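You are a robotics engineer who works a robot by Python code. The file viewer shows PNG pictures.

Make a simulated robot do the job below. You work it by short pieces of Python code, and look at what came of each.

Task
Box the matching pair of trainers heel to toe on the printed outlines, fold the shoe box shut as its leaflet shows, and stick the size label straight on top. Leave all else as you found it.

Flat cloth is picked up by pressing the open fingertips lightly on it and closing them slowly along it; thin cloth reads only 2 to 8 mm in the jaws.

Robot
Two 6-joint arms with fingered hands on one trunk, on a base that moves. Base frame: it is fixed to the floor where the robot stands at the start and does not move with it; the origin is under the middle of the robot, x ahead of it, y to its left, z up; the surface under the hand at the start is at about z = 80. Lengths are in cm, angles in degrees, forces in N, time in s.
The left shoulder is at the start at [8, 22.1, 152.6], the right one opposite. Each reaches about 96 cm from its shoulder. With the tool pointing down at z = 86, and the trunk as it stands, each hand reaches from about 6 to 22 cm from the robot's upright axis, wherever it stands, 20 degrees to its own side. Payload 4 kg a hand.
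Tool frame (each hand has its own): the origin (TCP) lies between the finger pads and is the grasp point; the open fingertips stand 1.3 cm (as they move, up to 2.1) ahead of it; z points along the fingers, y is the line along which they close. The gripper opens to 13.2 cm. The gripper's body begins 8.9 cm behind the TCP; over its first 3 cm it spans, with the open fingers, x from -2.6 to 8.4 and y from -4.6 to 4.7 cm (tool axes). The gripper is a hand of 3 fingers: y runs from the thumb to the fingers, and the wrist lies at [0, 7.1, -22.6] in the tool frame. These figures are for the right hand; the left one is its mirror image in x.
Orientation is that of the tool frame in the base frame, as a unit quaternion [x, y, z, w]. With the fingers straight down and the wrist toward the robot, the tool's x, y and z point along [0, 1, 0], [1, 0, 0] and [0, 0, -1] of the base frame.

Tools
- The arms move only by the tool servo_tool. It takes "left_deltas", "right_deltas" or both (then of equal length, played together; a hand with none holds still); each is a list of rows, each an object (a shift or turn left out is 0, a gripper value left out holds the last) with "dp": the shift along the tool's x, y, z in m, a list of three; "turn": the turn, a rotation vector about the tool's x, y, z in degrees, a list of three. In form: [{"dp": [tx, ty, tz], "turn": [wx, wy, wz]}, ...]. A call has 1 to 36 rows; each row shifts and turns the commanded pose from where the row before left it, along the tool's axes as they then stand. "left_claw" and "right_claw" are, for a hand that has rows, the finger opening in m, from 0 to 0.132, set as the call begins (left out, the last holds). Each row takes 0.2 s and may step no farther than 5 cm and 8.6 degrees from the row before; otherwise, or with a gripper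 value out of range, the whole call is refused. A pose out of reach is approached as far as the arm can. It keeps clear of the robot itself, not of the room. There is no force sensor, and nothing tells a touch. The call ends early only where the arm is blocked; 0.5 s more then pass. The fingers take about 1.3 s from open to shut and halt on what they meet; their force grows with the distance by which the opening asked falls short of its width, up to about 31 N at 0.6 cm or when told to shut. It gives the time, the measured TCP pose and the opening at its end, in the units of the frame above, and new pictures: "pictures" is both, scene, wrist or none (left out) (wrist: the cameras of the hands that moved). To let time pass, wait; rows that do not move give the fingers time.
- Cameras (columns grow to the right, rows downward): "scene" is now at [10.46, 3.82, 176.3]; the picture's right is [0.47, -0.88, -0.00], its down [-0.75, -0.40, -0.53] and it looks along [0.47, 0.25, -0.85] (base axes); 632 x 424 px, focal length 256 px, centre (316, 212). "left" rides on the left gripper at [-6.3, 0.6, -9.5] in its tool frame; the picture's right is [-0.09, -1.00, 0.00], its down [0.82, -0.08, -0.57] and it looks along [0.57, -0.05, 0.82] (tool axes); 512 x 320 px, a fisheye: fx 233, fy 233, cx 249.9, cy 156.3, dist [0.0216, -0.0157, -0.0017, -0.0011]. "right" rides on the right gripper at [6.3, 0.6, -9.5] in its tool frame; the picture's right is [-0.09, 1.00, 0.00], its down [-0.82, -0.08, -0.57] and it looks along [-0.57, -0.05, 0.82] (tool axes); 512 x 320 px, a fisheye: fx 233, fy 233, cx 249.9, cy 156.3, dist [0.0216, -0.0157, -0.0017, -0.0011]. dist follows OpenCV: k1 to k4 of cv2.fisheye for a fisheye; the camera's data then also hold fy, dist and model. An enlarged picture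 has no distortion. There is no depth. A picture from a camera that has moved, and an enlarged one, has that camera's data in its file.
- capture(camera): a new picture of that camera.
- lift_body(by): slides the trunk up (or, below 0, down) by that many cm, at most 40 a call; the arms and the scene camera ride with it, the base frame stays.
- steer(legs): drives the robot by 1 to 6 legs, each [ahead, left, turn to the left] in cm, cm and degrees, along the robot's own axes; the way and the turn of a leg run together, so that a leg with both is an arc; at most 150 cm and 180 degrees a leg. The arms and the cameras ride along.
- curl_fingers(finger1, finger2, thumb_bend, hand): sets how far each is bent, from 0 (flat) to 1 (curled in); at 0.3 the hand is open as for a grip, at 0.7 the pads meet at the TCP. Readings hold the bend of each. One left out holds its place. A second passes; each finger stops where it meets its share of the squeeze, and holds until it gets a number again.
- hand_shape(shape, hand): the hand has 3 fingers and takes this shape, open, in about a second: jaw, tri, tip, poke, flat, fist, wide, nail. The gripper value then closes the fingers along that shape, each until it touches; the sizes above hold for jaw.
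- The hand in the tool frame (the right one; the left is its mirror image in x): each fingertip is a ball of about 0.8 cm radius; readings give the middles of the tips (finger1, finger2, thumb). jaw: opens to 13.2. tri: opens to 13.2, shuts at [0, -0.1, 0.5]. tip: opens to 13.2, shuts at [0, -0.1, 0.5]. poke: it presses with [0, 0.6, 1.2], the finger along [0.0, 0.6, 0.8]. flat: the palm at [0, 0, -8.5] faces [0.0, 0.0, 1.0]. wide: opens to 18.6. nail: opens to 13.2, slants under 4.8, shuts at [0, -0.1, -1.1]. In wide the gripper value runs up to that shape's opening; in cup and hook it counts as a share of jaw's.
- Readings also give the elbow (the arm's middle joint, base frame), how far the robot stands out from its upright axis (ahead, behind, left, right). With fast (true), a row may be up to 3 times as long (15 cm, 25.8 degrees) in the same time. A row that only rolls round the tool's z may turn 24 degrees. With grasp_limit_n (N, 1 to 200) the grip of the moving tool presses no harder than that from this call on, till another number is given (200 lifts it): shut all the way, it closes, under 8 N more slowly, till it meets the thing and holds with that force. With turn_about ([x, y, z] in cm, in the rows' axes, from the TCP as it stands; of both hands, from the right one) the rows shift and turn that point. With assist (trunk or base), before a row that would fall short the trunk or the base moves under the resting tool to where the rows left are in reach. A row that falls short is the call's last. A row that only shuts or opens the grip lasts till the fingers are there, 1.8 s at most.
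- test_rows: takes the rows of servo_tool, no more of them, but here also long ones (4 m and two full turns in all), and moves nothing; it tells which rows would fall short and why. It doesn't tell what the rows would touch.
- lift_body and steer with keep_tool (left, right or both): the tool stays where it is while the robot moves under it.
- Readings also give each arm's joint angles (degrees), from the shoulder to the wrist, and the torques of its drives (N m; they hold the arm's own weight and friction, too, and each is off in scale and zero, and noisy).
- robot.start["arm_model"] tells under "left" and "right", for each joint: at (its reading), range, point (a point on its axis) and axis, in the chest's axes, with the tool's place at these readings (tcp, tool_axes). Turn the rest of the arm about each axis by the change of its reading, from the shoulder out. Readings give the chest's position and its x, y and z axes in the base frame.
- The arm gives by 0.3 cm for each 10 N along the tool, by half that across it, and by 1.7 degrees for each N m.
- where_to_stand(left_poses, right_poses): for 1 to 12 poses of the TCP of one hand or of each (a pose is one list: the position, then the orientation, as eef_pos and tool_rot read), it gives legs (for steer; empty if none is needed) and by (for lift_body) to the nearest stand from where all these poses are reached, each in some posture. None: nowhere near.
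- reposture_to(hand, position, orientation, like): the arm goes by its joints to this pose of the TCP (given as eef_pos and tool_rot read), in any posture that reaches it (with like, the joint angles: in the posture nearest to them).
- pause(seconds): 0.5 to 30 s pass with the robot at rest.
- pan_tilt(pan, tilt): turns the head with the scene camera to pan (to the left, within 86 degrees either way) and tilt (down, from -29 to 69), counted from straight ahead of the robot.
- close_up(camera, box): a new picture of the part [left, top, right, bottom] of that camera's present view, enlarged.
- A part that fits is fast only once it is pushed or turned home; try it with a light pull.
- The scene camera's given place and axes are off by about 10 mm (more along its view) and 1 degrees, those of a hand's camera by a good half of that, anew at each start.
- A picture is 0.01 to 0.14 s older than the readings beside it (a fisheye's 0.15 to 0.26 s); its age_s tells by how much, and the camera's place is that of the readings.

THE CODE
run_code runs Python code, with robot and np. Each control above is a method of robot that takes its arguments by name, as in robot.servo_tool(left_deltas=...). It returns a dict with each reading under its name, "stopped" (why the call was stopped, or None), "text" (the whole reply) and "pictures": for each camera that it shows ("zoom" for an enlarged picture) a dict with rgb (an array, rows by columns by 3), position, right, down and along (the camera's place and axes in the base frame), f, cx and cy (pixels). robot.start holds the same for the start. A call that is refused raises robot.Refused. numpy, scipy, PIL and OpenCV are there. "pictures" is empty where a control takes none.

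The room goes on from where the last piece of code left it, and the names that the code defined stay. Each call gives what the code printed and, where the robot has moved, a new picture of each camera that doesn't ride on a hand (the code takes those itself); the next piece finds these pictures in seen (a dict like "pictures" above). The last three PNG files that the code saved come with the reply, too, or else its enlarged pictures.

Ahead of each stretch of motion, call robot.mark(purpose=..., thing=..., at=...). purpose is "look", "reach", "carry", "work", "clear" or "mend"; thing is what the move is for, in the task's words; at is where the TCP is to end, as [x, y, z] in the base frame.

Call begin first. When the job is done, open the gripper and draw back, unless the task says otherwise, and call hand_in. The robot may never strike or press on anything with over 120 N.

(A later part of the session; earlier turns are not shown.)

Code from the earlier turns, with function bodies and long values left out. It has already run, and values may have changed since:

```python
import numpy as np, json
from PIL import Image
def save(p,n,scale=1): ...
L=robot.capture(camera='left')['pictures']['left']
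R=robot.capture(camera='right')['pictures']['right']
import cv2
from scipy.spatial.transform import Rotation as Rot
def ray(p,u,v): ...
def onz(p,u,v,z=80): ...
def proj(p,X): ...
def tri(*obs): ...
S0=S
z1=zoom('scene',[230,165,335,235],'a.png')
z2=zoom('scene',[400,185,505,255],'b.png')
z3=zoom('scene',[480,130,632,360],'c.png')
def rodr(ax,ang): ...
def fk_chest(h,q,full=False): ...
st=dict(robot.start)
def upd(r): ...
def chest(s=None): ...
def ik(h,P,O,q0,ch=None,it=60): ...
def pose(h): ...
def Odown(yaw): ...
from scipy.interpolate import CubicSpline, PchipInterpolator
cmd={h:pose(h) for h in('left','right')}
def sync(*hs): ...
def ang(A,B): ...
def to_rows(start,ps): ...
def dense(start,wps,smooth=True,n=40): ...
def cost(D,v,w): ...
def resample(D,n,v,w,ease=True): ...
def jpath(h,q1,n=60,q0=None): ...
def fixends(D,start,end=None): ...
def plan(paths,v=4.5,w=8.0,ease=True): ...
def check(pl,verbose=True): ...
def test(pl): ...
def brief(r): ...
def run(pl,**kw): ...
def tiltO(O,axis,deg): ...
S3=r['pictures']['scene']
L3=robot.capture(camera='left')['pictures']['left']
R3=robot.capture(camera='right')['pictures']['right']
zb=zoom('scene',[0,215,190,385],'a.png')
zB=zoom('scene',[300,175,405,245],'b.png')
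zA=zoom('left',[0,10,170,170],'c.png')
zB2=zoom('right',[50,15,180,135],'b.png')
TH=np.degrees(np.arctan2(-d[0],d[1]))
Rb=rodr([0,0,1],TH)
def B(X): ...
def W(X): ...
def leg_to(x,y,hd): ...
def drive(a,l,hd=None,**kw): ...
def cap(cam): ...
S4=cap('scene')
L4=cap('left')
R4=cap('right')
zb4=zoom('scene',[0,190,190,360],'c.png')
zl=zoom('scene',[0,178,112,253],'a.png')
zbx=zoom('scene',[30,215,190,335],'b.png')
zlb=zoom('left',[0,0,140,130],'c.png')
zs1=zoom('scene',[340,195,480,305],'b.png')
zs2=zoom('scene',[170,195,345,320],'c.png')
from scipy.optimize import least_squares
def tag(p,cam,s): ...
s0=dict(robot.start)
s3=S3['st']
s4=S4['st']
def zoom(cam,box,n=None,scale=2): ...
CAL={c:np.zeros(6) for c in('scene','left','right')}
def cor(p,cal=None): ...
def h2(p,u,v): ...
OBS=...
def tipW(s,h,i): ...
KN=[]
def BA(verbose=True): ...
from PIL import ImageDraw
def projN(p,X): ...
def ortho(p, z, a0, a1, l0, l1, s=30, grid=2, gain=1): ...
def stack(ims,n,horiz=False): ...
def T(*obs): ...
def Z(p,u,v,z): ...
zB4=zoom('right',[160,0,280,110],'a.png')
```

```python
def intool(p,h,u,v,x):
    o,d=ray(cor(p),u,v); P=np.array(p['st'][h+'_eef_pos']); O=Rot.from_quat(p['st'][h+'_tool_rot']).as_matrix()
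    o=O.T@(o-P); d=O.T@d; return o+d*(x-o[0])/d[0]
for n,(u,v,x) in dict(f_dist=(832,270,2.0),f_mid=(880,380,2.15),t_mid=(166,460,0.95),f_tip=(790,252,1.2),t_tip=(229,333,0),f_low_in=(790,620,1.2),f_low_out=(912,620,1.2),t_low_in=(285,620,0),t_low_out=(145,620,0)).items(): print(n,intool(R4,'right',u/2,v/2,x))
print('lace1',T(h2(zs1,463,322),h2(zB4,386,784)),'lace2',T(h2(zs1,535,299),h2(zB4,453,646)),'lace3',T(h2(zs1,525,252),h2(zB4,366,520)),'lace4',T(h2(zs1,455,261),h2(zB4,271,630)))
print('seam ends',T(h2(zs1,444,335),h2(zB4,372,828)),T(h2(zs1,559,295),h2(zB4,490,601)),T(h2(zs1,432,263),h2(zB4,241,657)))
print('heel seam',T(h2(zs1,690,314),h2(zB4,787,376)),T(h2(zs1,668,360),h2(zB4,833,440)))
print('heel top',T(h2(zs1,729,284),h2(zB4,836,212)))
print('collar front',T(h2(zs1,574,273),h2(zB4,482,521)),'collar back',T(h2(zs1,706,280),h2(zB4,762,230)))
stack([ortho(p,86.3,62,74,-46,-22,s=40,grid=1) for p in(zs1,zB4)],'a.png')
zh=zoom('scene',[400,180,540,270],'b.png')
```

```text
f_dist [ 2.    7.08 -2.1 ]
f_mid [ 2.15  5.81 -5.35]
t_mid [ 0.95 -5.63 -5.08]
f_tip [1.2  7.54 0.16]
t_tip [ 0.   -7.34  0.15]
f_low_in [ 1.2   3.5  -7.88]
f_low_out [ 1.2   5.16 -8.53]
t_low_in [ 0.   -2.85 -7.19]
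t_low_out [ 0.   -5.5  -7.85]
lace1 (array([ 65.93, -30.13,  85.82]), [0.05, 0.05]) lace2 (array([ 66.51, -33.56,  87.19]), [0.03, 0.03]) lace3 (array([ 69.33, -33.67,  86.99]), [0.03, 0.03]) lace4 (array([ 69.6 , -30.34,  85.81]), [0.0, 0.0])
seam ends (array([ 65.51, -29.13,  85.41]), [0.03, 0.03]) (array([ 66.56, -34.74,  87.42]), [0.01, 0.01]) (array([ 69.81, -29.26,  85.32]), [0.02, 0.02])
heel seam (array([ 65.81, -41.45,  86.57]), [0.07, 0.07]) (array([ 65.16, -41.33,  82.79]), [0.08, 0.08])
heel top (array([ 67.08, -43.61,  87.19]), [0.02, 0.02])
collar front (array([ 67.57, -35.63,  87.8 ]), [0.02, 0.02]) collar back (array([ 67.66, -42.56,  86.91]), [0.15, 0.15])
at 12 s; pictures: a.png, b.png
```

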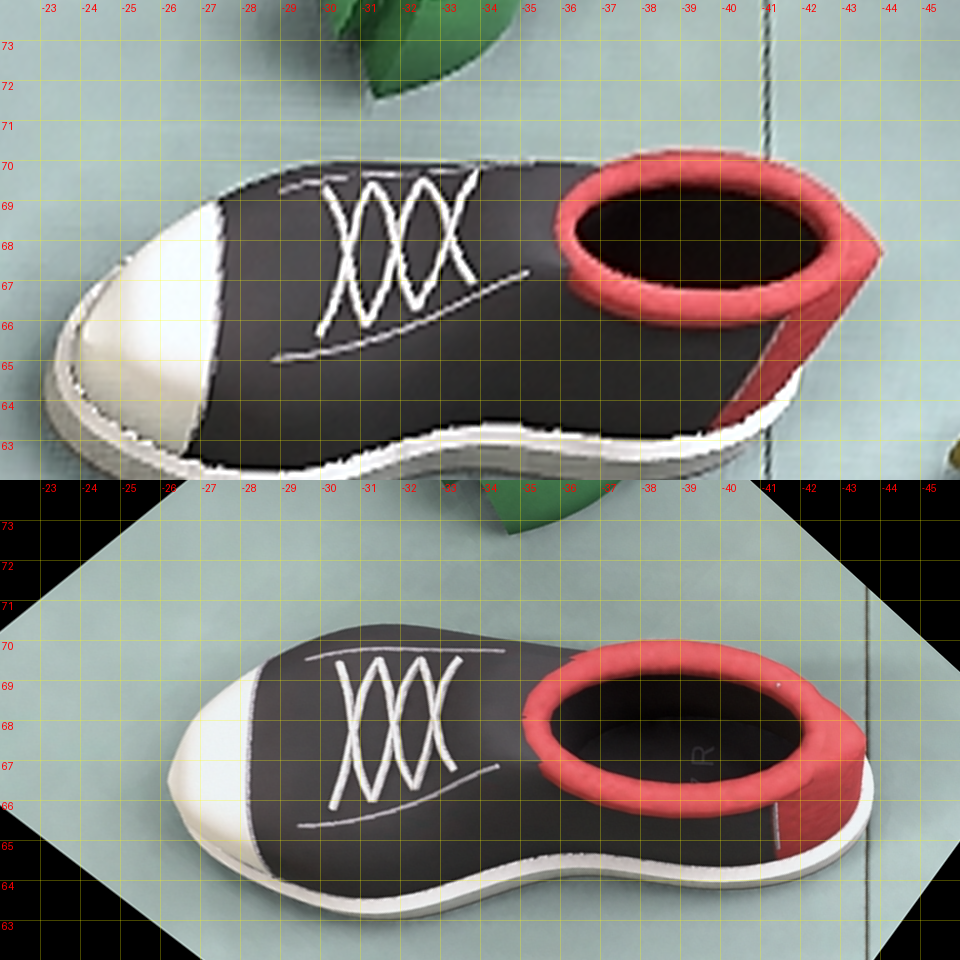

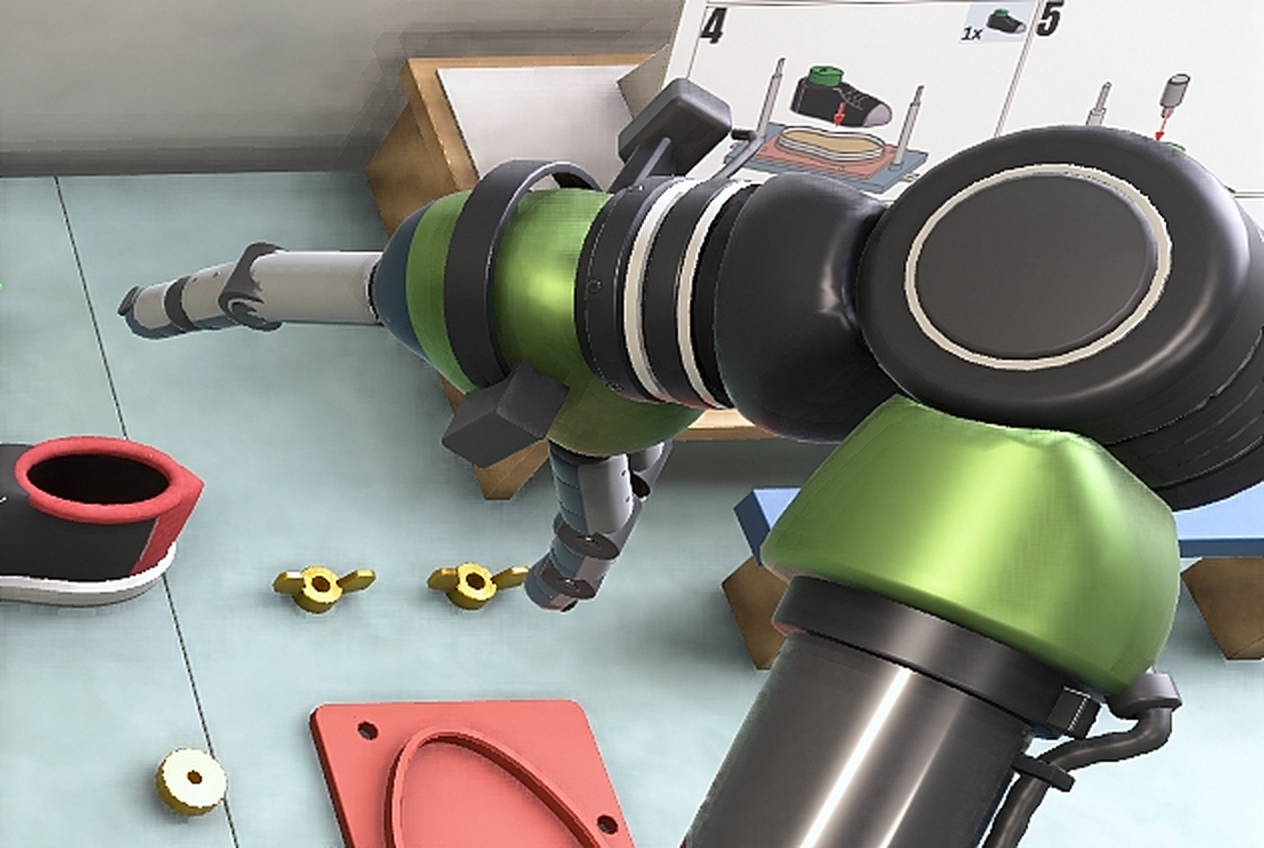

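```python
OL=np.array([(75.9,41.8),(75.6,42.9),(74.67,43.95),(72.3,45.7),(69.5,46.6),(66.3,46.0),(63,45.65),(61.6,45.55),(59.2,45.25),(57.2,44.4),(56.2,42.6),(56.8,41.2),(58.2,40.4),(59.7,39.9),(61.3,39.82),(64,40.08),(66,39.75),(68,38.93),(70.7,38.48),(72.7,38.8),(74.67,39.75),(75.6,40.75)])
# shoe frame: u toward toe, v to the left of it
UV=np.c_[OL[:,0]-66.1,-(OL[:,1]-42.55)]
t=np.r_[0,np.cumsum(np.linalg.norm(np.diff(np.r_[UV,UV[:1]],axis=0),axis=1))]
UVd=CubicSpline(t,np.r_[UV,UV[:1]],bc_type='periodic')(np.linspace(0,t[-1],300))
def sole(a,l,hd,z,side='R'):
    uv=UVd*[1,1 if side=='R' else -1]; c,s=np.cos(np.radians(hd)),np.sin(np.radians(hd))
    return np.c_[a+c*uv[:,0]-s*uv[:,1],l+s*uv[:,0]+c*uv[:,1],np.full(len(uv),z)]
def over(p,curves,scale=2,gain=1,pts=[]):
    im=Image.fromarray(np.clip(p['rgb']*float(gain),0,255).astype('u1')); im=im.resize((int(im.width*scale),int(im.height*scale)),Image.LANCZOS); d=ImageDraw.Draw(im); q=cor(p)
    cols=[(255,255,0),(255,0,255),(0,255,0),(255,128,0),(0,128,255),(255,0,0)]
    for i,C in enumerate(curves):
        u,v=projN(q,np.array(C,float)@Rb.T); d.line([(float(x*scale),float(y*scale)) for x,y in zip(u,v)],fill=cols[i%6])
    for X in pts:
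        u,v=projN(q,W(X)); u*=scale; v*=scale; d.ellipse([u-3,v-3,u+3,v+3],outline=(255,0,0))
    return im
# bottom edge of the sole, near side
pts=[Z(zs1,u/2,v/2,80.2) for u,v in[(333,352),(345,372),(380,394),(430,406),(480,399),(520,386),(560,382),(620,387),(660,382)]]
pts+=[Z(zB4,u/2,v/2,80.2) for u,v in[(905,330),(890,410),(830,500),(740,580),(680,620),(625,690),(570,790),(510,858)]]
pts=np.array(pts); print(pts)
def fit(pts,x0,side):
    f=lambda x:[np.min(np.linalg.norm(sole(*x,0,side)[:,:2]-p[:2],axis=1)) for p in pts]
    from scipy.optimize import minimize
    s=minimize(lambda x:np.sum(np.square(f(x))),x0,method='Nelder-Mead',options=dict(initial_simplex=np.array(x0)+np.r_[[[0,0,0]],np.diag([.5,.5,3])])); print(s.x,np.round(f(s.x),2)); return s.x
xB=fit(pts,[67.7,-34.2,92],'R')
over(zB4,[sole(*xB,80.2),sole(*xB,82.5)]).save('a.png'); over(zs1,[sole(*xB,80.2),sole(*xB,82.5)]).save('b.png')
```

```text
[[ 67.33 -24.57  80.2 ]
 [ 66.11 -25.04  80.2 ]
 [ 64.76 -26.72  80.2 ]
 [ 63.99 -29.26  80.2 ]
 [ 64.34 -31.98  80.2 ]
 [ 65.05 -34.25  80.2 ]
 [ 65.23 -36.42  80.2 ]
 [ 64.86 -39.55  80.2 ]
 [ 65.1  -41.74  80.2 ]
 [ 66.3  -43.63  80.2 ]
 [ 65.34 -42.48  80.2 ]
 [ 64.84 -40.41  80.2 ]
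 [ 64.91 -37.83  80.2 ]
 [ 65.17 -36.22  80.2 ]
 [ 64.88 -34.22  80.2 ]
 [ 64.08 -31.67  80.2 ]
 [ 63.86 -29.39  80.2 ]]
[ 67.79 -34.32  87.25] [0.07 0.07 0.07 0.03 0.15 0.1  0.04 0.09 0.03 0.15 0.05 0.03 0.11 0.08 0.08 0.07 0.1 ]
at 12 s; pictures: a.png, b.png
```

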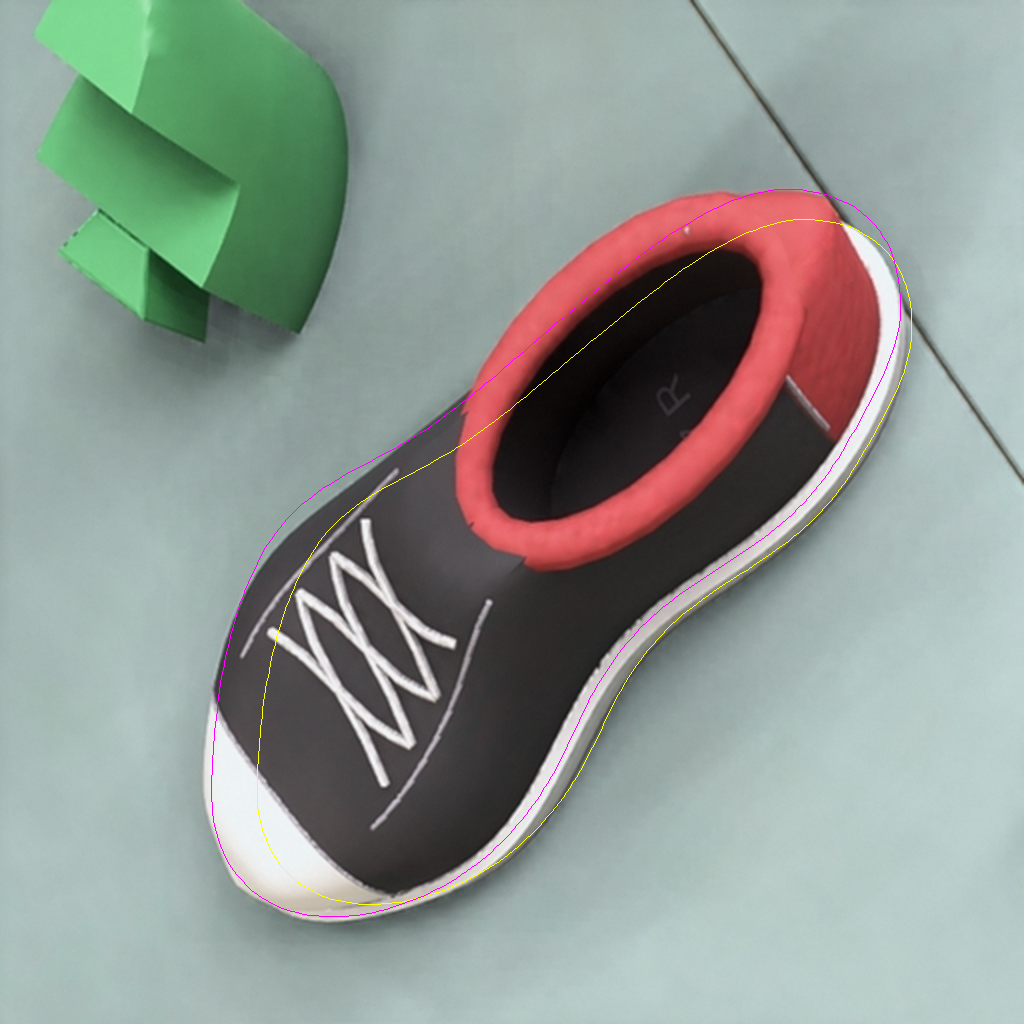

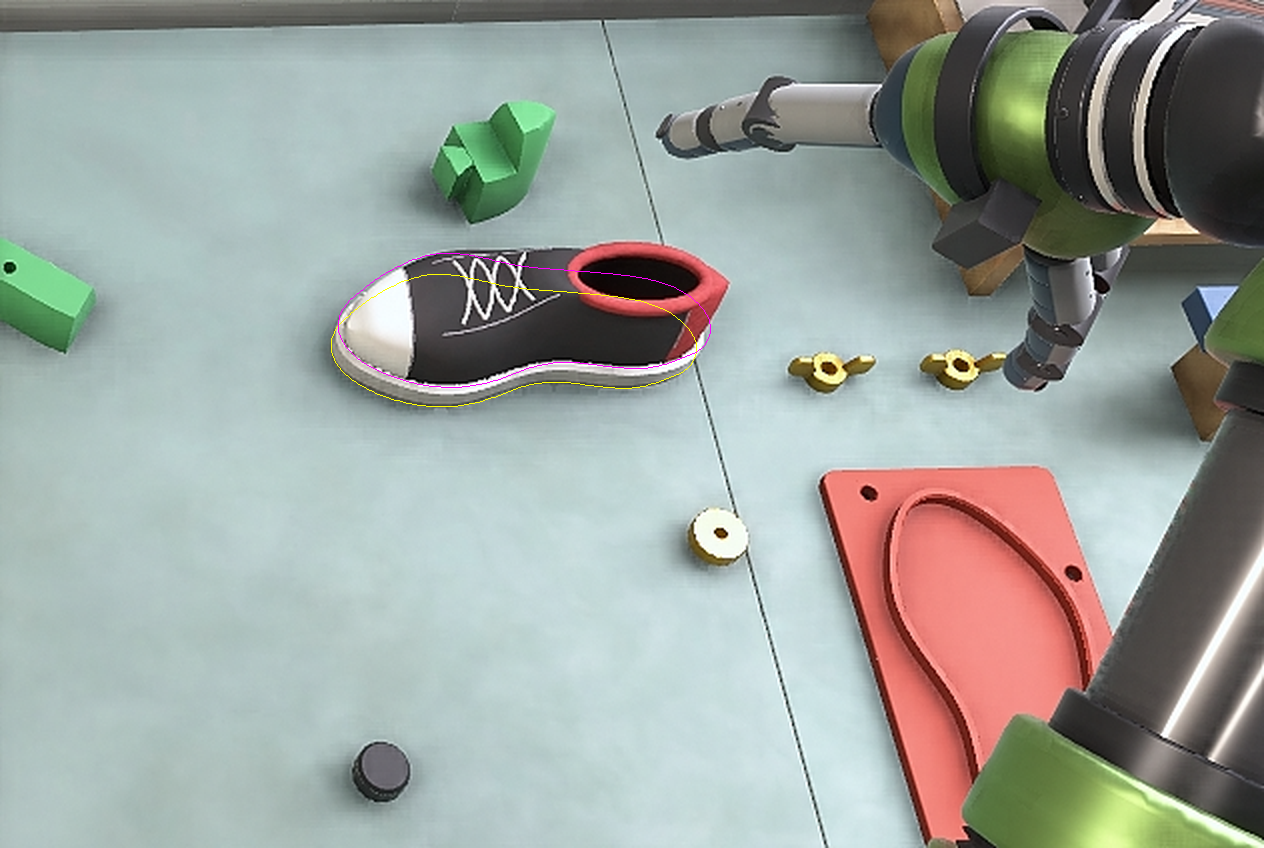

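```python
def OB(yaw,tx=0,ty=0):
    # tool down with y at bench heading yaw; then tilt about tool x (tx>0: z leans toward -y) and about tool y (ty>0: z leans toward +x)
    return Odown(yaw+TH)@rodr([1,0,0],tx)@rodr([0,1,0],ty)
def chest_at(a,l,hd=0,z=None):
    c,C=chest(); X=W([a+0.6,l,c[2] if z is None else z]); return X,rodr([0,0,1],TH+hd)
def mk(purpose,thing,Pb): robot.mark(purpose=purpose,thing=thing,at=[float(x) for x in W(Pb)])
gB=np.array([68.15,-37.3,86.0]); OgB=OB(177.3,-13)
print(Rb.T@OgB)
for P in(gB,gB+[1.8,0,9],gB+[0,0,15]):
    print(ik('right',W(P),OgB,[0,30,0,50,0,-40,-165],chest_at(8,-22)))
for P,O in(([42.9,63.1,86.3],OB(180,-13)),([42.9,63.1,101],OB(180,-13)),([50.8,69.1,86.3],OB(180,13,-15)),([50.8,69.1,101],OB(180,13,-15)),([52.5,43,86],OB(90,13,-15)),([46,43,101],OB(90,13,-15))):
    print(P,ik('right',W(P),O,[0,30,0,50,0,-40,-145],chest_at(-5,66)))
mk('reach','right-hand trainer',[69,-37.3,97])
r=drive(8,-22,keep_tool='right')
print(st['right_joint angles'])
```

```text
[[-0.05 -0.97 -0.22]
 [-1.    0.05  0.01]
 [ 0.    0.22 -0.97]]
(array([  -7.93,   22.12,    0.  ,   57.56,   -6.01,  -53.44, -166.94]), np.float64(0.0011304208435516058))
(array([  -7.66,   22.79,    0.  ,   71.74,   -5.07,  -68.2 , -168.88]), np.float64(0.0006231418799297894))
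(array([  -7.94,   20.52,    0.  ,   85.22,   -4.91,  -79.38, -169.61]), np.float64(0.012322522541716268))
[42.9, 63.1, 86.3] (array([ -26.99,    7.48,    0.  ,   78.56,  -13.39,  -62.47, -149.3 ]), np.float64(0.0014427499350080375))
[42.9, 63.1, 101] (array([ -26.99,    8.32,    0.  ,  102.19,  -11.87,  -86.37, -154.82]), np.float64(0.01356496138718994))
[50.8, 69.1, 86.3] (array([ -28.53,    6.1 ,    0.  ,   73.56,  -25.45,  -28.31, -130.79]), np.float64(0.0019725834527426233))
[50.8, 69.1, 101] (array([ -28.51,    4.5 ,    0.  ,  100.24,  -14.97,  -51.98, -144.18]), np.float64(0.00833792045853725))
[52.5, 43, 86] (array([-14.17,  13.37,   0.  ,  63.48, -55.47, -82.68, -61.33]), np.float64(0.00016079166091121562))
[46, 43, 101] (array([ -16.53,    1.22,    0.  ,  104.06,  -56.21, -100.84,  -83.43]), np.float64(0.0013615869553533855))
leg [  1.54 -20.01   0.31]
stopped None base [  7.72 -21.89   0.  ] 17.7 L [ 57.77  13.88 110.2 ] R [ 56.11 -38.6  110.01]
[0.3, -6.2, 0.0, 129.8, 32.2, -83.9, 128.2]
at 17 s; pictures: scene
```

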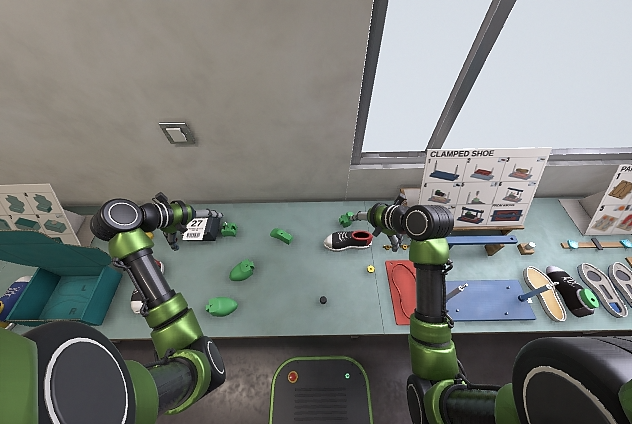

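```python
S5=cap('scene'); zb5=zoom('scene',[0,205,160,335],'a.png')
preB=gB-10*(Rb.T@OgB)[:,2]
q,e=ik('right',W(preB),OgB,[0,30,0,50,0,-40,-165]); print(preB,q,e)
D=jpath('right',q,13)
for p,o in D: print(B(p),'tips',B(p+o@[0,7.5,1]),B(p+o@[0,-7.5,1]),'cam',B(p+o@[7.5,0.6,-9.5]))
```

```text
[ 70.4  -37.41  95.74] [  -7.44   24.91    0.     69.48   -4.88  -67.93 -169.24] 0.0006349357507518259
[ 55.6  -38.6  110.25] tips [ 51.71 -44.74 108.15] [ 60.02 -32.45 110.43] cam [ 58.66 -43.38 120.95]
[ 60.83 -41.02 109.98] tips [ 58.98 -48.32 109.22] [ 63.61 -34.05 109.01] cam [ 62.38 -41.98 121.97]
[ 65.88 -42.03 110.68] tips [ 66.05 -49.5  111.88] [ 67.05 -35.03 108.07] cam [ 65.04 -39.48 122.5 ]
[ 70.34 -41.44 111.77] tips [ 72.19 -47.95 115.14] [ 70.16 -35.29 107.35] cam [ 66.56 -36.39 122.12]
[ 73.81 -39.36 112.62] tips [ 76.74 -43.89 117.92] [ 72.75 -34.9  106.6 ] cam [ 66.98 -33.33 120.61]
[ 76.03 -36.25 112.69] tips [ 79.24 -38.1  119.29] [ 74.72 -34.05 105.57] cam [ 66.52 -30.98 118.03]
[ 76.87 -32.82 111.64] tips [ 79.48 -31.76 118.67] [ 76.02 -33.05 104.13] cam [ 65.52 -29.89 114.7 ]
[ 76.43 -29.85 109.43] tips [ 77.62 -26.23 115.97] [ 76.69 -32.24 102.26] cam [ 64.44 -30.37 111.13]
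[ 75.02 -28.09 106.32] tips [ 74.17 -22.77 111.64] [ 76.87 -31.95 100.08] cam [ 63.79 -32.38 107.88]
[ 73.11 -28.03 102.8 ] tips [ 69.97 -22.23 106.52] [ 76.77 -32.38  97.81] cam [ 64.   -35.55 105.48]
[ 71.32 -29.8   99.51] tips [ 66.03 -24.84 101.66] [ 76.67 -33.6   95.73] cam [ 65.36 -39.23 104.24]
[ 70.26 -33.14  97.02] tips [ 63.39 -30.14  98.08] [ 76.83 -35.48  94.09] cam [ 67.95 -42.63 104.2 ]
[ 70.4  -37.4   95.74] tips [ 62.87 -37.05  96.46] [ 77.47 -37.74  93.08] cam [ 71.59 -44.97 105.13]
at 17 s; pictures: a.png
```

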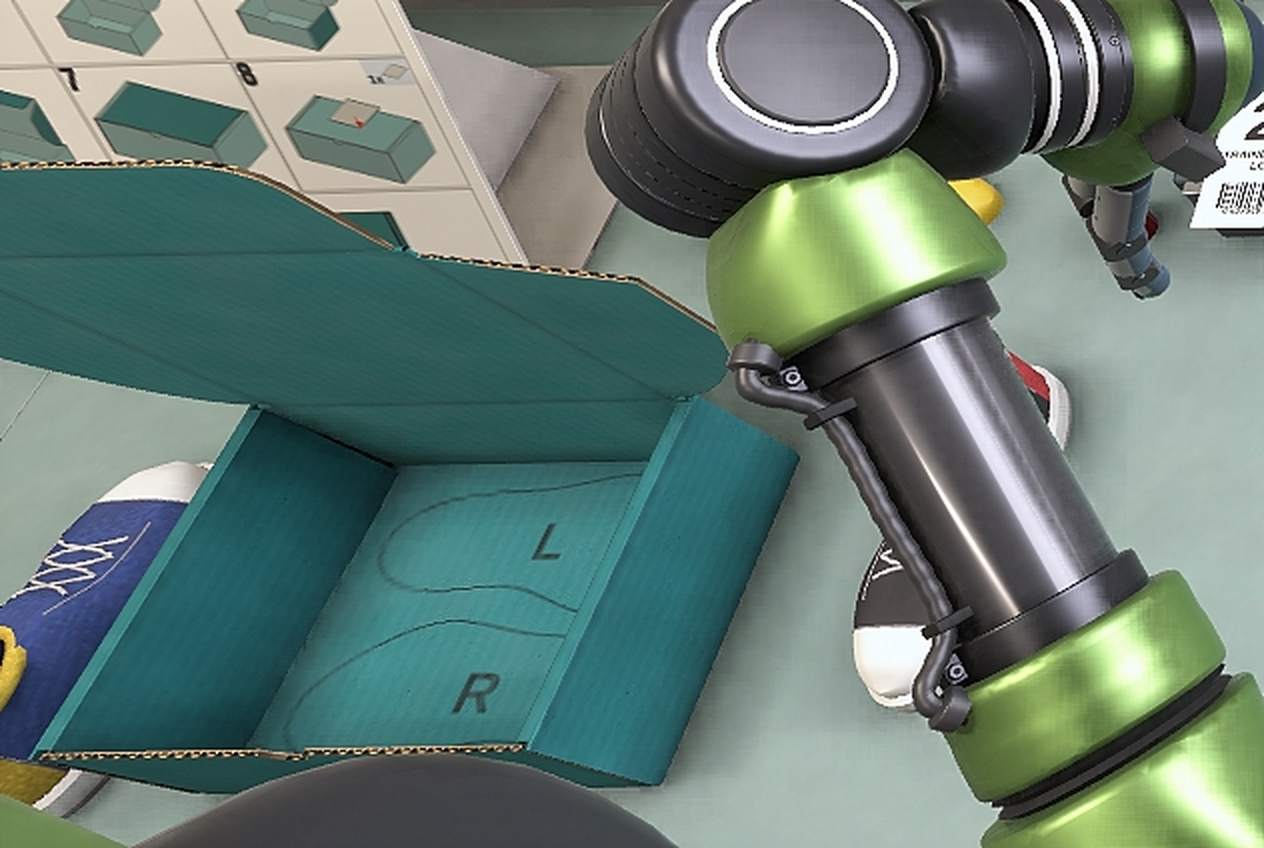

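```python
print('leaflet TL',T((S4,485,145),(S5,427,149.5),(S3,397,109)),'BL',T((S5,424,229),(S3,398,185)))
print('lid notch L',T(h2(zl,645,703),h2(zbx,262,180)))
for n,(p,u,v) in dict(notchR=h2(zb5,408,252),wingR=h2(zb5,636,279),hingeR=h2(zb5,680,400),hingeL=h2(zb5,257,406),tuckR=h2(zb5,205,166),notchL=h2(zl,645,703),wingL=h2(zl,458,769),tuckL=h2(zl,460,545)).items():
    o,d=ray(cor(p),u,v); o=B(o); d=B(d); print(n,[o+d*(a-o[0])/d[0] for a in(55.7,57)])
print(T(h2(zb5,636,279),h2(zbx,1003,197),(zb,270,153)),T(h2(zb5,408,252),(zb,163,163)))
```

```text
leaflet TL (array([ 82.64, -58.26, 117.33]), [0.19, 0.12, 0.25]) BL (array([ 82.13, -73.43,  67.48]), [0.98, 0.98])
lid notch L (array([ 18.07,  -1.82, 175.65]), [0.0, 0.0])
notchR [array([ 55.7 ,  54.93, 107.35]), array([ 57.  ,  57.66, 104.91])]
wingR [array([ 55.7 ,  46.67, 104.18]), array([ 57.  ,  49.11, 101.63])]
hingeR [array([55.7 , 54.81, 89.52]), array([57.  , 57.54, 86.44])]
hingeL [array([55.7 , 77.86, 89.8 ]), array([57.  , 81.42, 86.74])]
tuckR [array([ 55.7 ,  56.81, 115.37]), array([ 57.  ,  59.62, 113.22])]
notchL [array([ 55.7 ,  76.73, 107.57]), array([ 57.  ,  79.44, 105.22])]
wingL [array([ 55.7 ,  84.95, 104.02]), array([ 57.  ,  87.95, 101.55])]
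tuckL [array([ 55.7 ,  74.3 , 115.74]), array([ 57.  ,  76.93, 113.67])]
(array([ 55.87,  46.97, 103.73]), [0.1, 0.19, 0.21]) (array([ 56.53,  56.47, 106.17]), [0.2, 0.2])
at 17 s; pictures: none, as the robot has not moved
```

```python
def quat(O): return [float(x) for x in Rot.from_matrix(O).as_quat()]
mk('reach','right-hand trainer',gB)
r=upd(robot.reposture_to(hand='right',position=[float(x) for x in W(preB)],orientation=quat(OgB),like=[float(x) for x in q]))
cmd['right']=(W(preB),OgB); brief(r); print(st['right_joint angles'])
R6=cap('right')
over(R6,[sole(*xB,80.2),sole(*xB,82.5)],pts=[gB]).save('a.png')
```

```text
t 23.1 stopped None | l: [ 50.84  30.8  110.2 ] err [0.03 0.   0.  ] 0.0deg w 13.18 | r: [ 78.34 -14.23  95.78] err [-0.1  -0.02  0.04] 0.1deg w 13.18 | chest z 152.72
[-7.5, 23.6, 0.0, 72.3, -4.8, -69.0, -169.4]
at 23 s; pictures: scene, a.png
```

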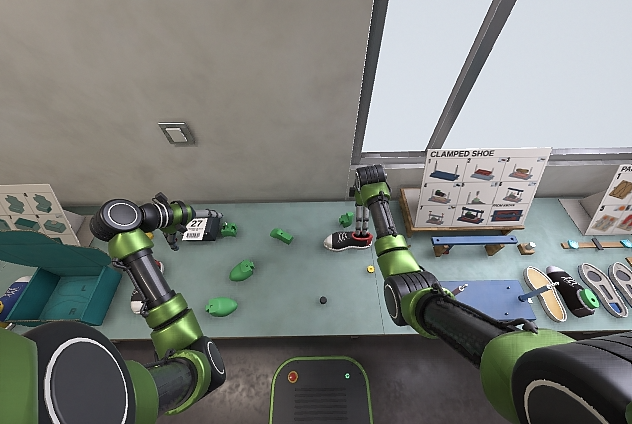

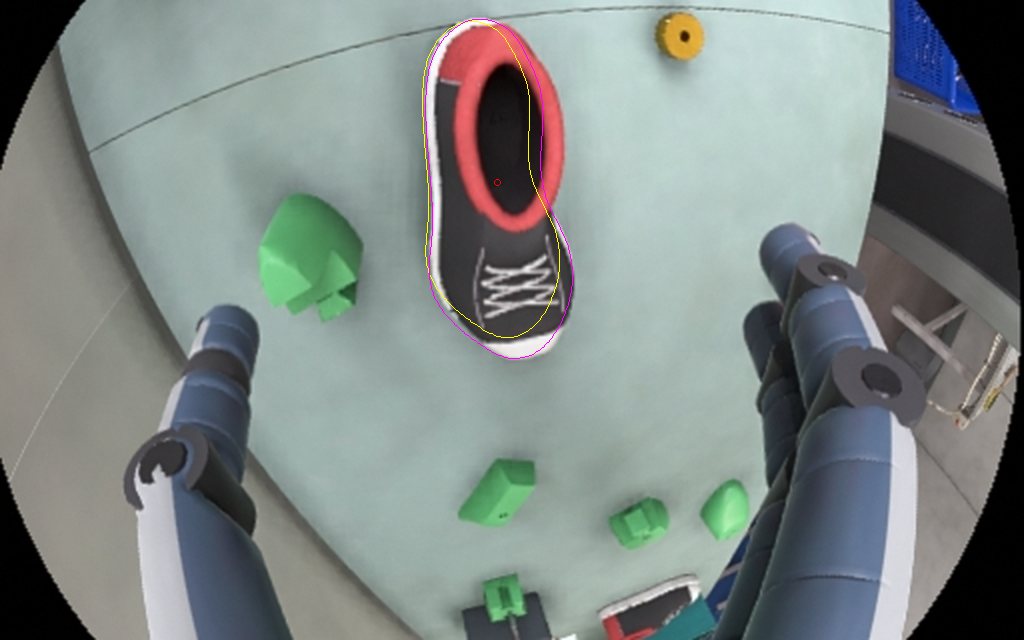

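```python
def mv(v=4.0,w=7.5,ease=True,smooth=True,dry=False,**k):
    paths={h:dense(cmd[h],[(W(p),o) for p,o in k.pop(h)],smooth) for h in('left','right') if h in k}
    pl=plan(paths,v,w,ease); res=check(pl,verbose=dry)
    if dry: test(pl); return pl
    bad=[h for h in res if res[h][0]>0.6]
    if bad: print('IK doubt',res); t=test(pl); assert 'every row is in reach' in t['text']
    return run(pl,**k)
def grip(h,w,n=1,**k):
    r=upd(robot.servo_tool(**{h+'_deltas':[{}]*n,h+'_claw':w},**k)); brief(r); print(st[h+'_fingertips'],st[h+'_bend']); return r
mv(right=[(gB,OgB)],v=2.6,right_claw=0.076)
grip('right',0.0,grasp_limit_n=20)
R7=cap('right'); over(R7,[sole(*xB,80.2),sole(*xB,82.5)],pts=[gB]).save('a.png')
z7=zoom('scene',[300,180,405,270],'b.png')
```

```text
t 25.4 stopped None | l: [ 50.84  30.8  110.2 ] err [0.03 0.   0.  ] 0.0deg w 13.18 | r: [ 76.36 -14.97  86.06] err [ 0.09 -0.17  0.06] 0.1deg w 7.56 | chest z 152.72
t 27.6 stopped None | l: [ 50.84  30.79 110.21] err [ 0.03 -0.01  0.01] 0.0deg w 13.18 | r: [ 76.35 -14.94  86.08] err [ 0.08 -0.14  0.08] 0.1deg w 3.75 | chest z 152.73
[[1.18, 2.78, 0.43], [-1.25, 2.8, 0.43], [0.01, -2.46, 0.39]] [0.58, 0.58, 0.59]
at 28 s; pictures: scene, a.png, b.png
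```

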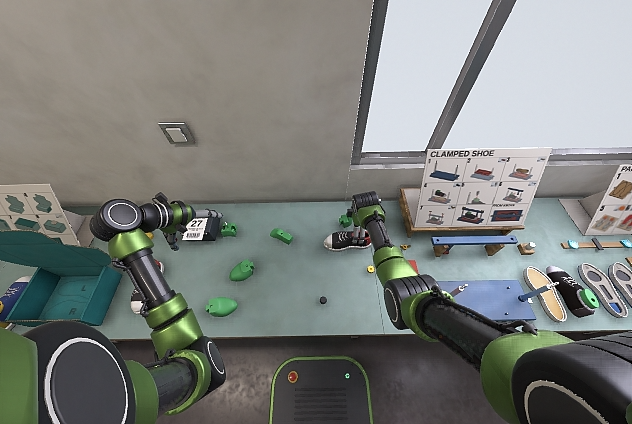

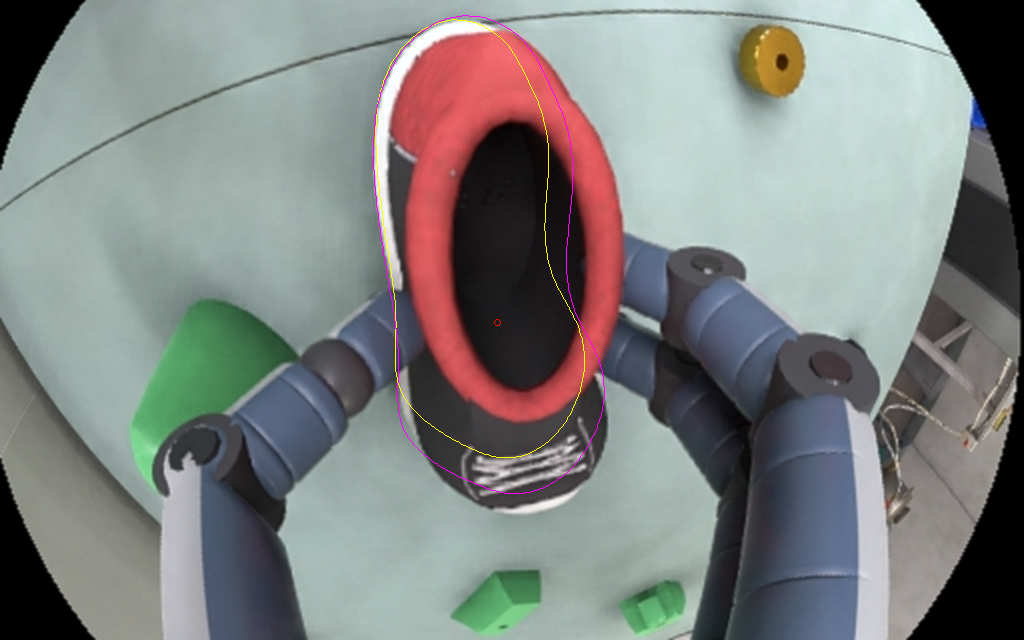

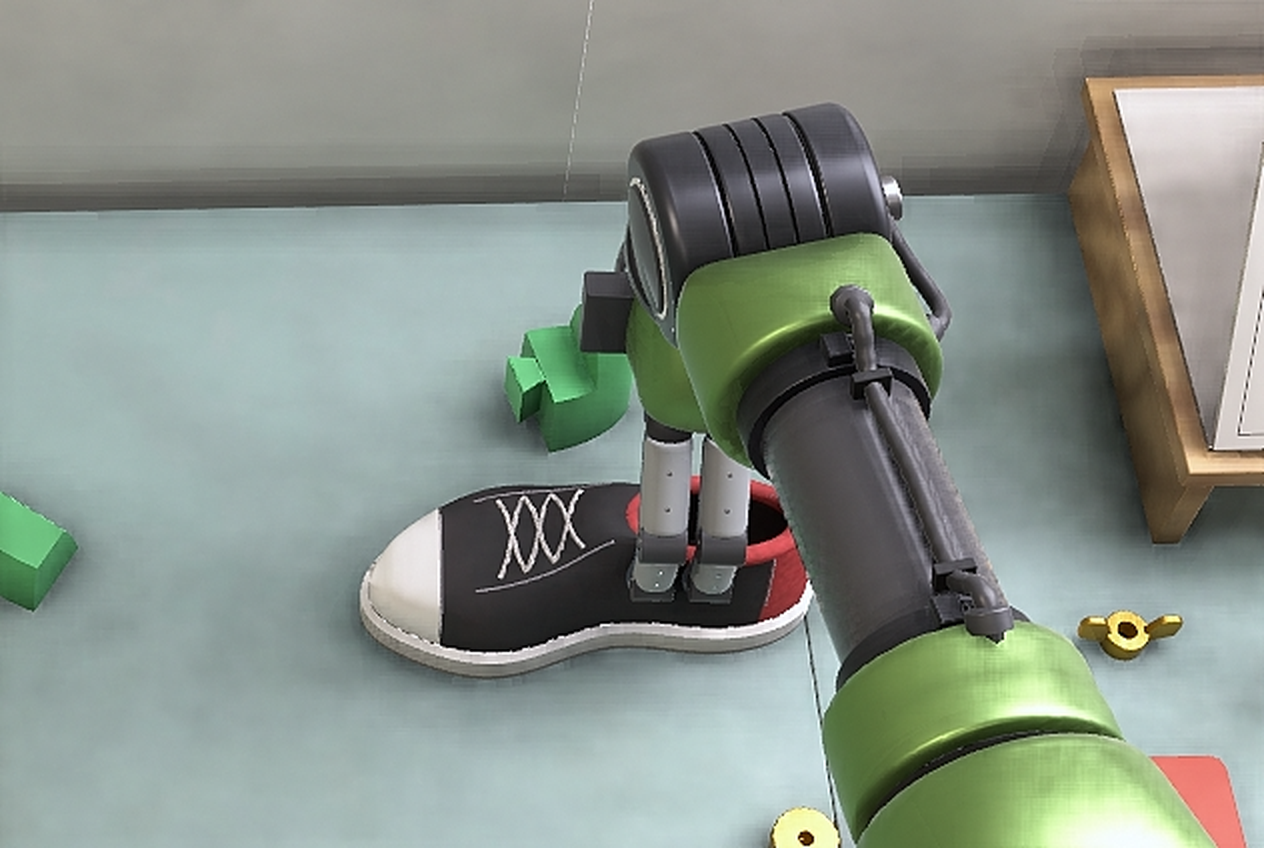

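```python
for n,(u,v,x) in dict(f_dist=(706,265,2.0),f_mid=(830,367,2.15),f_mid_out=(880,380,2.0),f_dist_out=(746,272,2.0),t_mid=(195,445,0.95),t_mid_out=(153,465,0.9),t_dist=(335,375,0.5),t_dist_out=(300,355,0.3)).items(): print(n,intool(R7,'right',u/2,v/2,x))
Pg,Og=pose('right'); holdB=(Og.T@(W([xB[0],xB[1],80.2])-Pg), Og.T@Rb@rodr([0,0,1],xB[2]))
mk('carry','right trainer to the R outline in the box',[42.9,63.1,86.3])
mv(right=[(gB+[-0.3,0,5],OgB),([63,-34,98],OB(178.5,-13)),([55.5,-26,101],OB(180,-13))],v=4.2)
R8=cap('right')
def held(h,hold,side='R',zs=(0,2.3)):
    P,O=pose(h); out=[]
    for z in zs:
        uv=UVd*[1,1 if side=='R' else -1]; X=np.c_[uv,np.full(len(uv),z)]
        out.append((P+(hold[0]+X@hold[1].T)@O.T)@Rb)
    return out
over(R8,held('right',holdB)).save('a.png')
z8=zoom('scene',[270,220,390,320]); over(z8,held('right',holdB)).save('b.png')
```

```text
f_dist [ 2.    4.24 -1.54]
f_mid [ 2.15  5.02 -4.82]
f_mid_out [ 2.    5.93 -5.11]
f_dist_out [ 2.    4.96 -1.88]
t_mid [ 0.95 -5.25 -4.59]
t_mid_out [ 0.9  -6.1  -5.11]
t_dist [ 0.5  -3.18 -2.25]
t_dist_out [ 0.3  -4.43 -1.29]
t 29.7 stopped None | l: [ 50.84  30.83 110.18] err [ 0.03  0.03 -0.02] 0.0deg w 13.18 | r: [ 60.68  -7.82 100.87] err [-0.1   0.06 -0.13] 0.2deg w 3.69 | chest z 152.64
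at 30 s; pictures: scene, a.png, b.png
```

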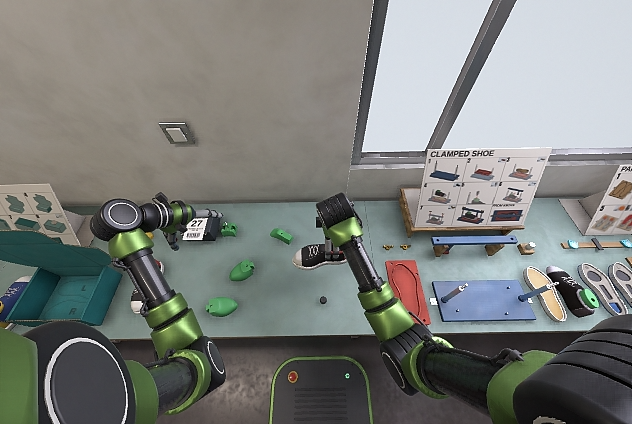

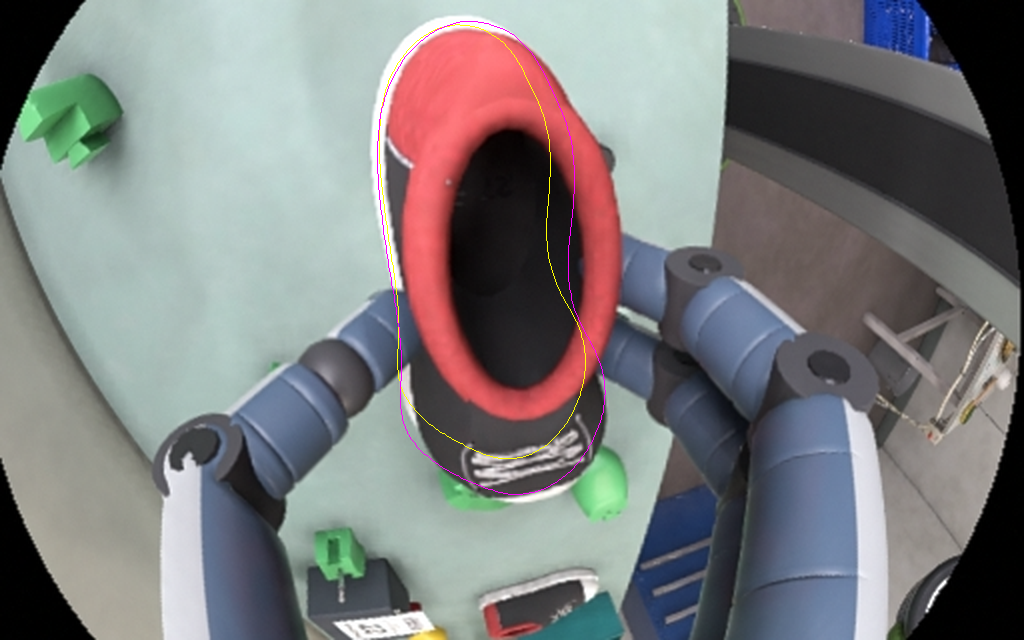

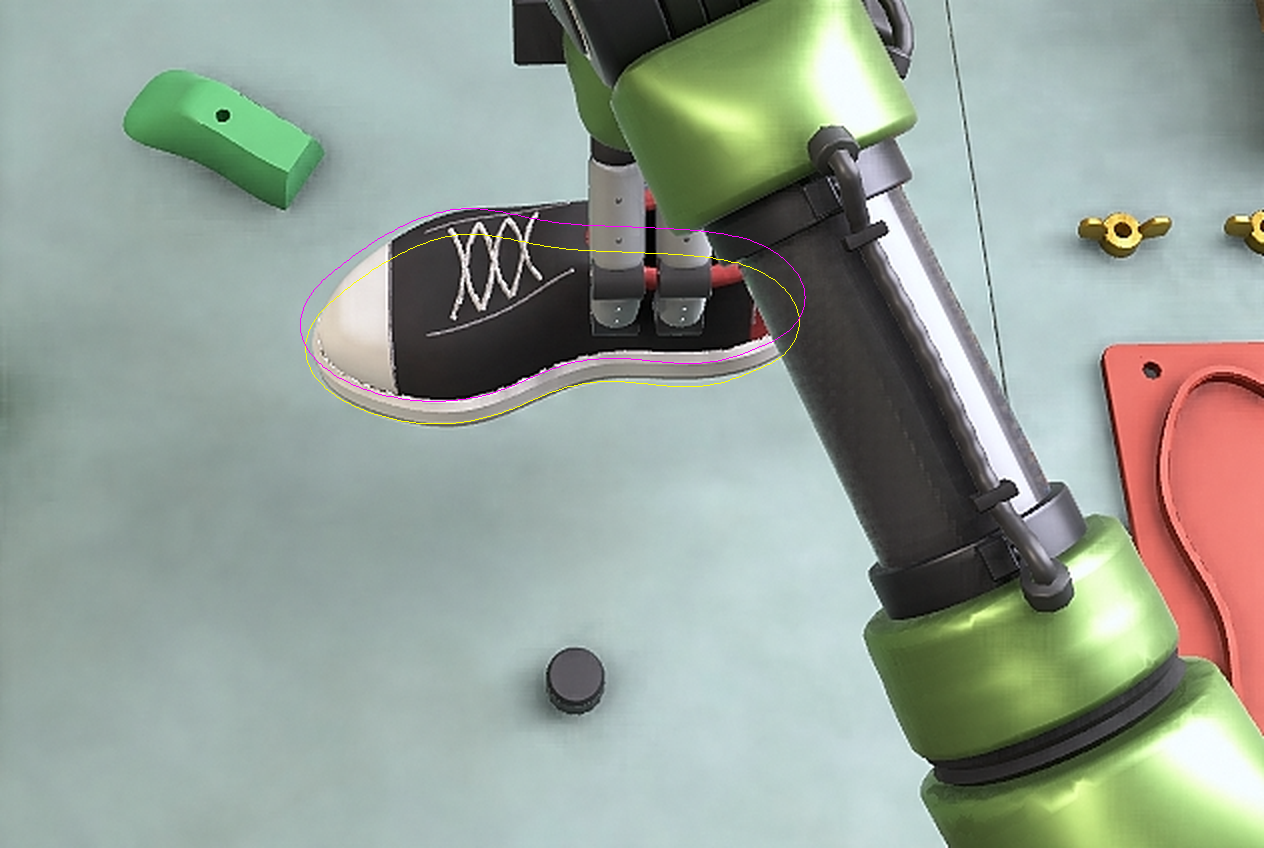

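```python
mk('carry','right trainer to the shoe box',[42.8,62,101])
x,y,h=st['robot x, y, heading']; b=B([x,y,0]); print(b,h-TH)
r=upd(robot.steer(legs=[[-5-float(b[0]),26,0],[0,66-float(b[1])-26,0]])); sync()
x,y,h=st['robot x, y, heading']; print('stopped',r['stopped'],'base',B([x,y,0]),h,'L',B(pose('left')[0]),'R',B(pose('right')[0]),st['right_gripper_width'])
S9=cap('scene'); R9=cap('right'); L9=cap('left')
over(R9,held('right',holdB)+[sole(42.55,66.1,90,80.5)]).save('a.png')
z9=zoom('scene',[230,170,420,330]); over(z9,held('right',holdB)+[sole(42.55,66.1,90,80.5),sole(50.95,66.1,-90,80.5,'L')]).save('b.png')
save(L9,'c.png',2)
```

```text
[  7.72 -21.88   0.  ] -0.013120729178400126
stopped None base [-5.06 65.32  0.  ] 17.7 L [ 44.75 101.27 110.25] R [ 42.71  61.41 100.91] 3.69
at 35 s; pictures: scene, a.png, b.png, c.png
```

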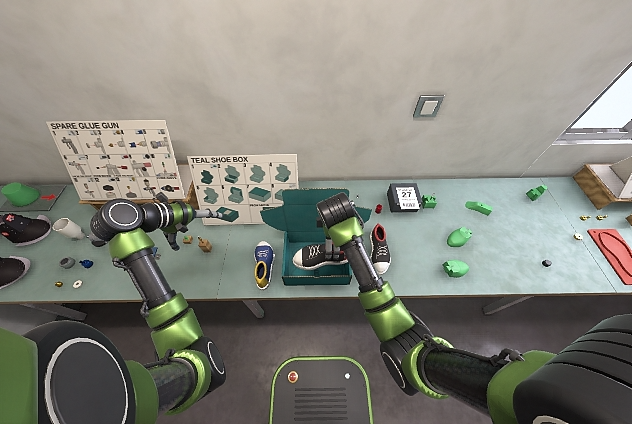

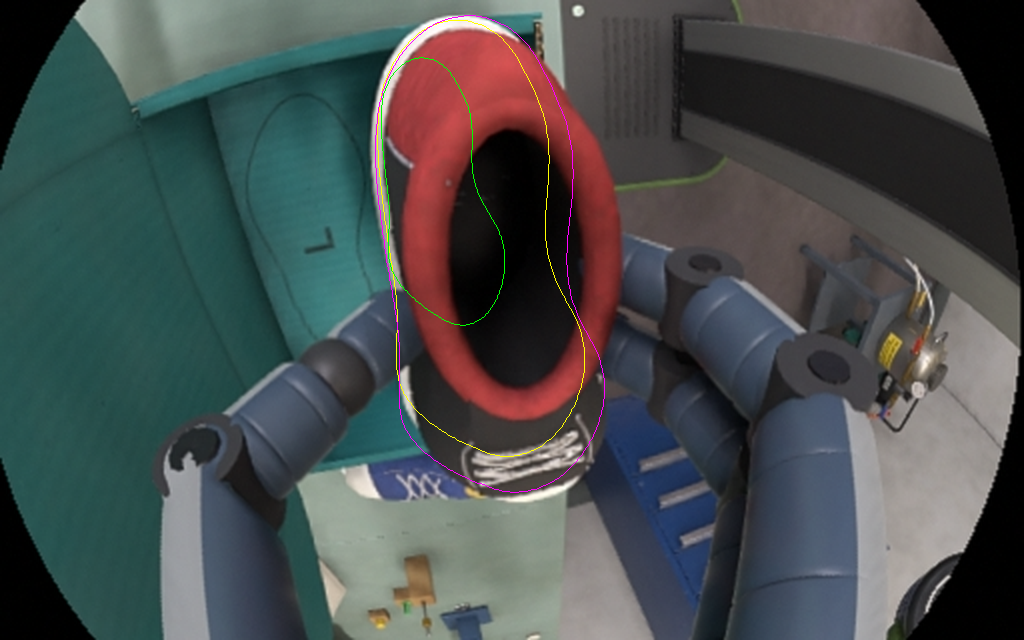

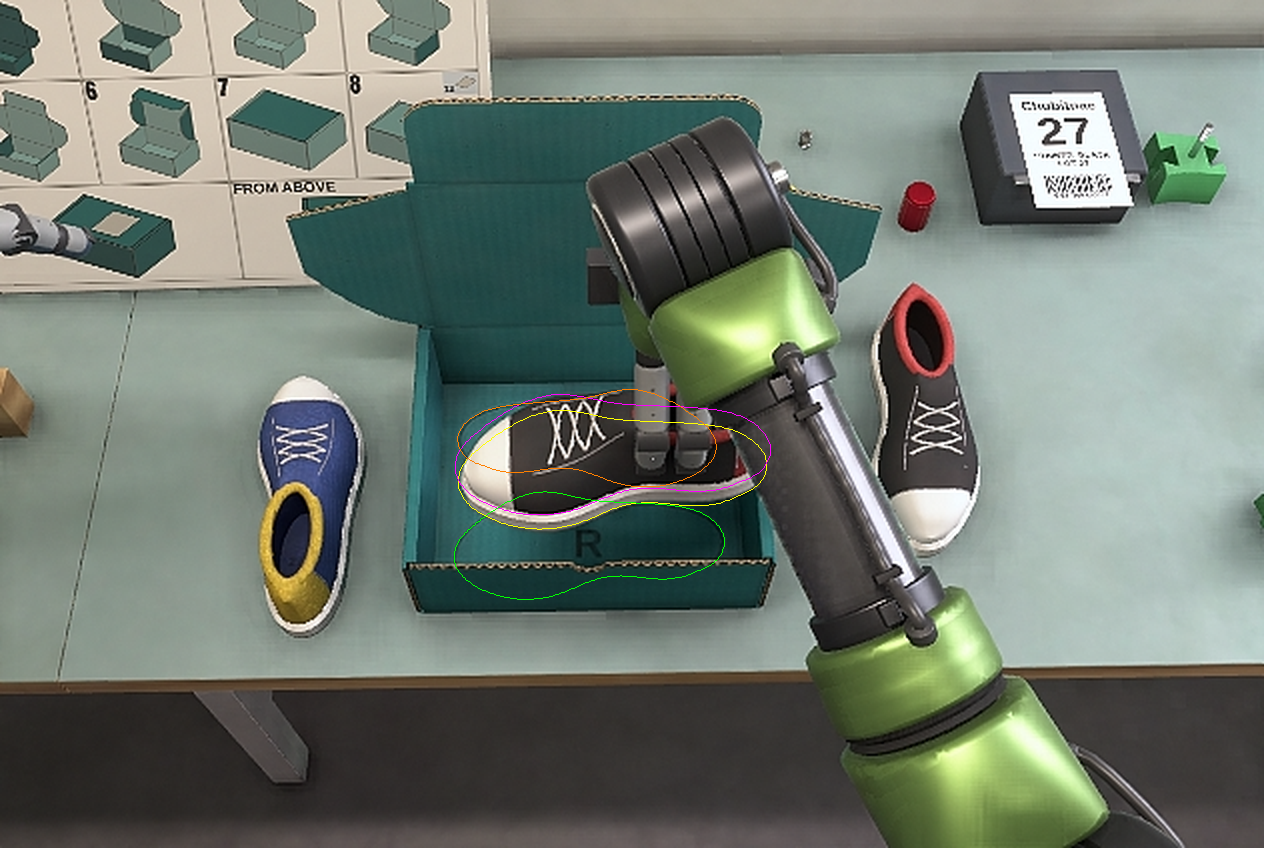

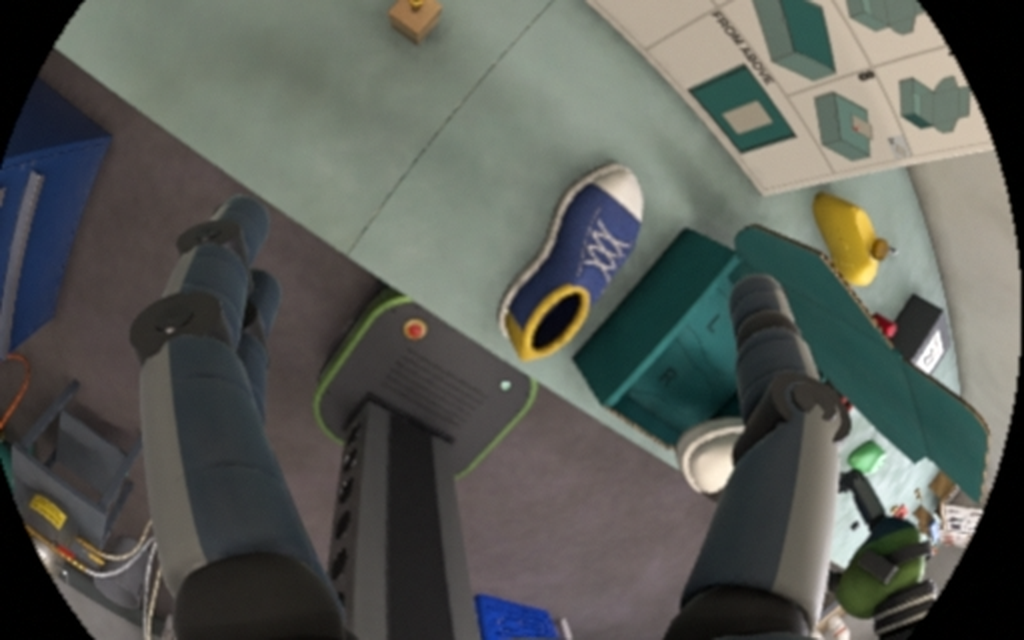

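```python
zl2=zoom('left',[330,0,480,100],'a.png')
zl3=zoom('scene',[185,150,305,230],'b.png')
z9b=zoom('scene',[265,215,375,292]); 
BOXB=[[37.7,54,80.2],[56,54,80.2],[56,78.3,80.2],[37.7,78.3,80.2],[37.7,54,80.2]]
BOXT=[[a,l,90.3] for a,l,z in BOXB]
over(z9b,held('right',holdB)+[sole(42.55,66.1,90,80.5),sole(50.95,66.1,-90,80.5,'L'),BOXT,BOXB],gain=1.3).save('c.png')
```

```text
at 35 s; pictures: a.png, b.png, c.png
```

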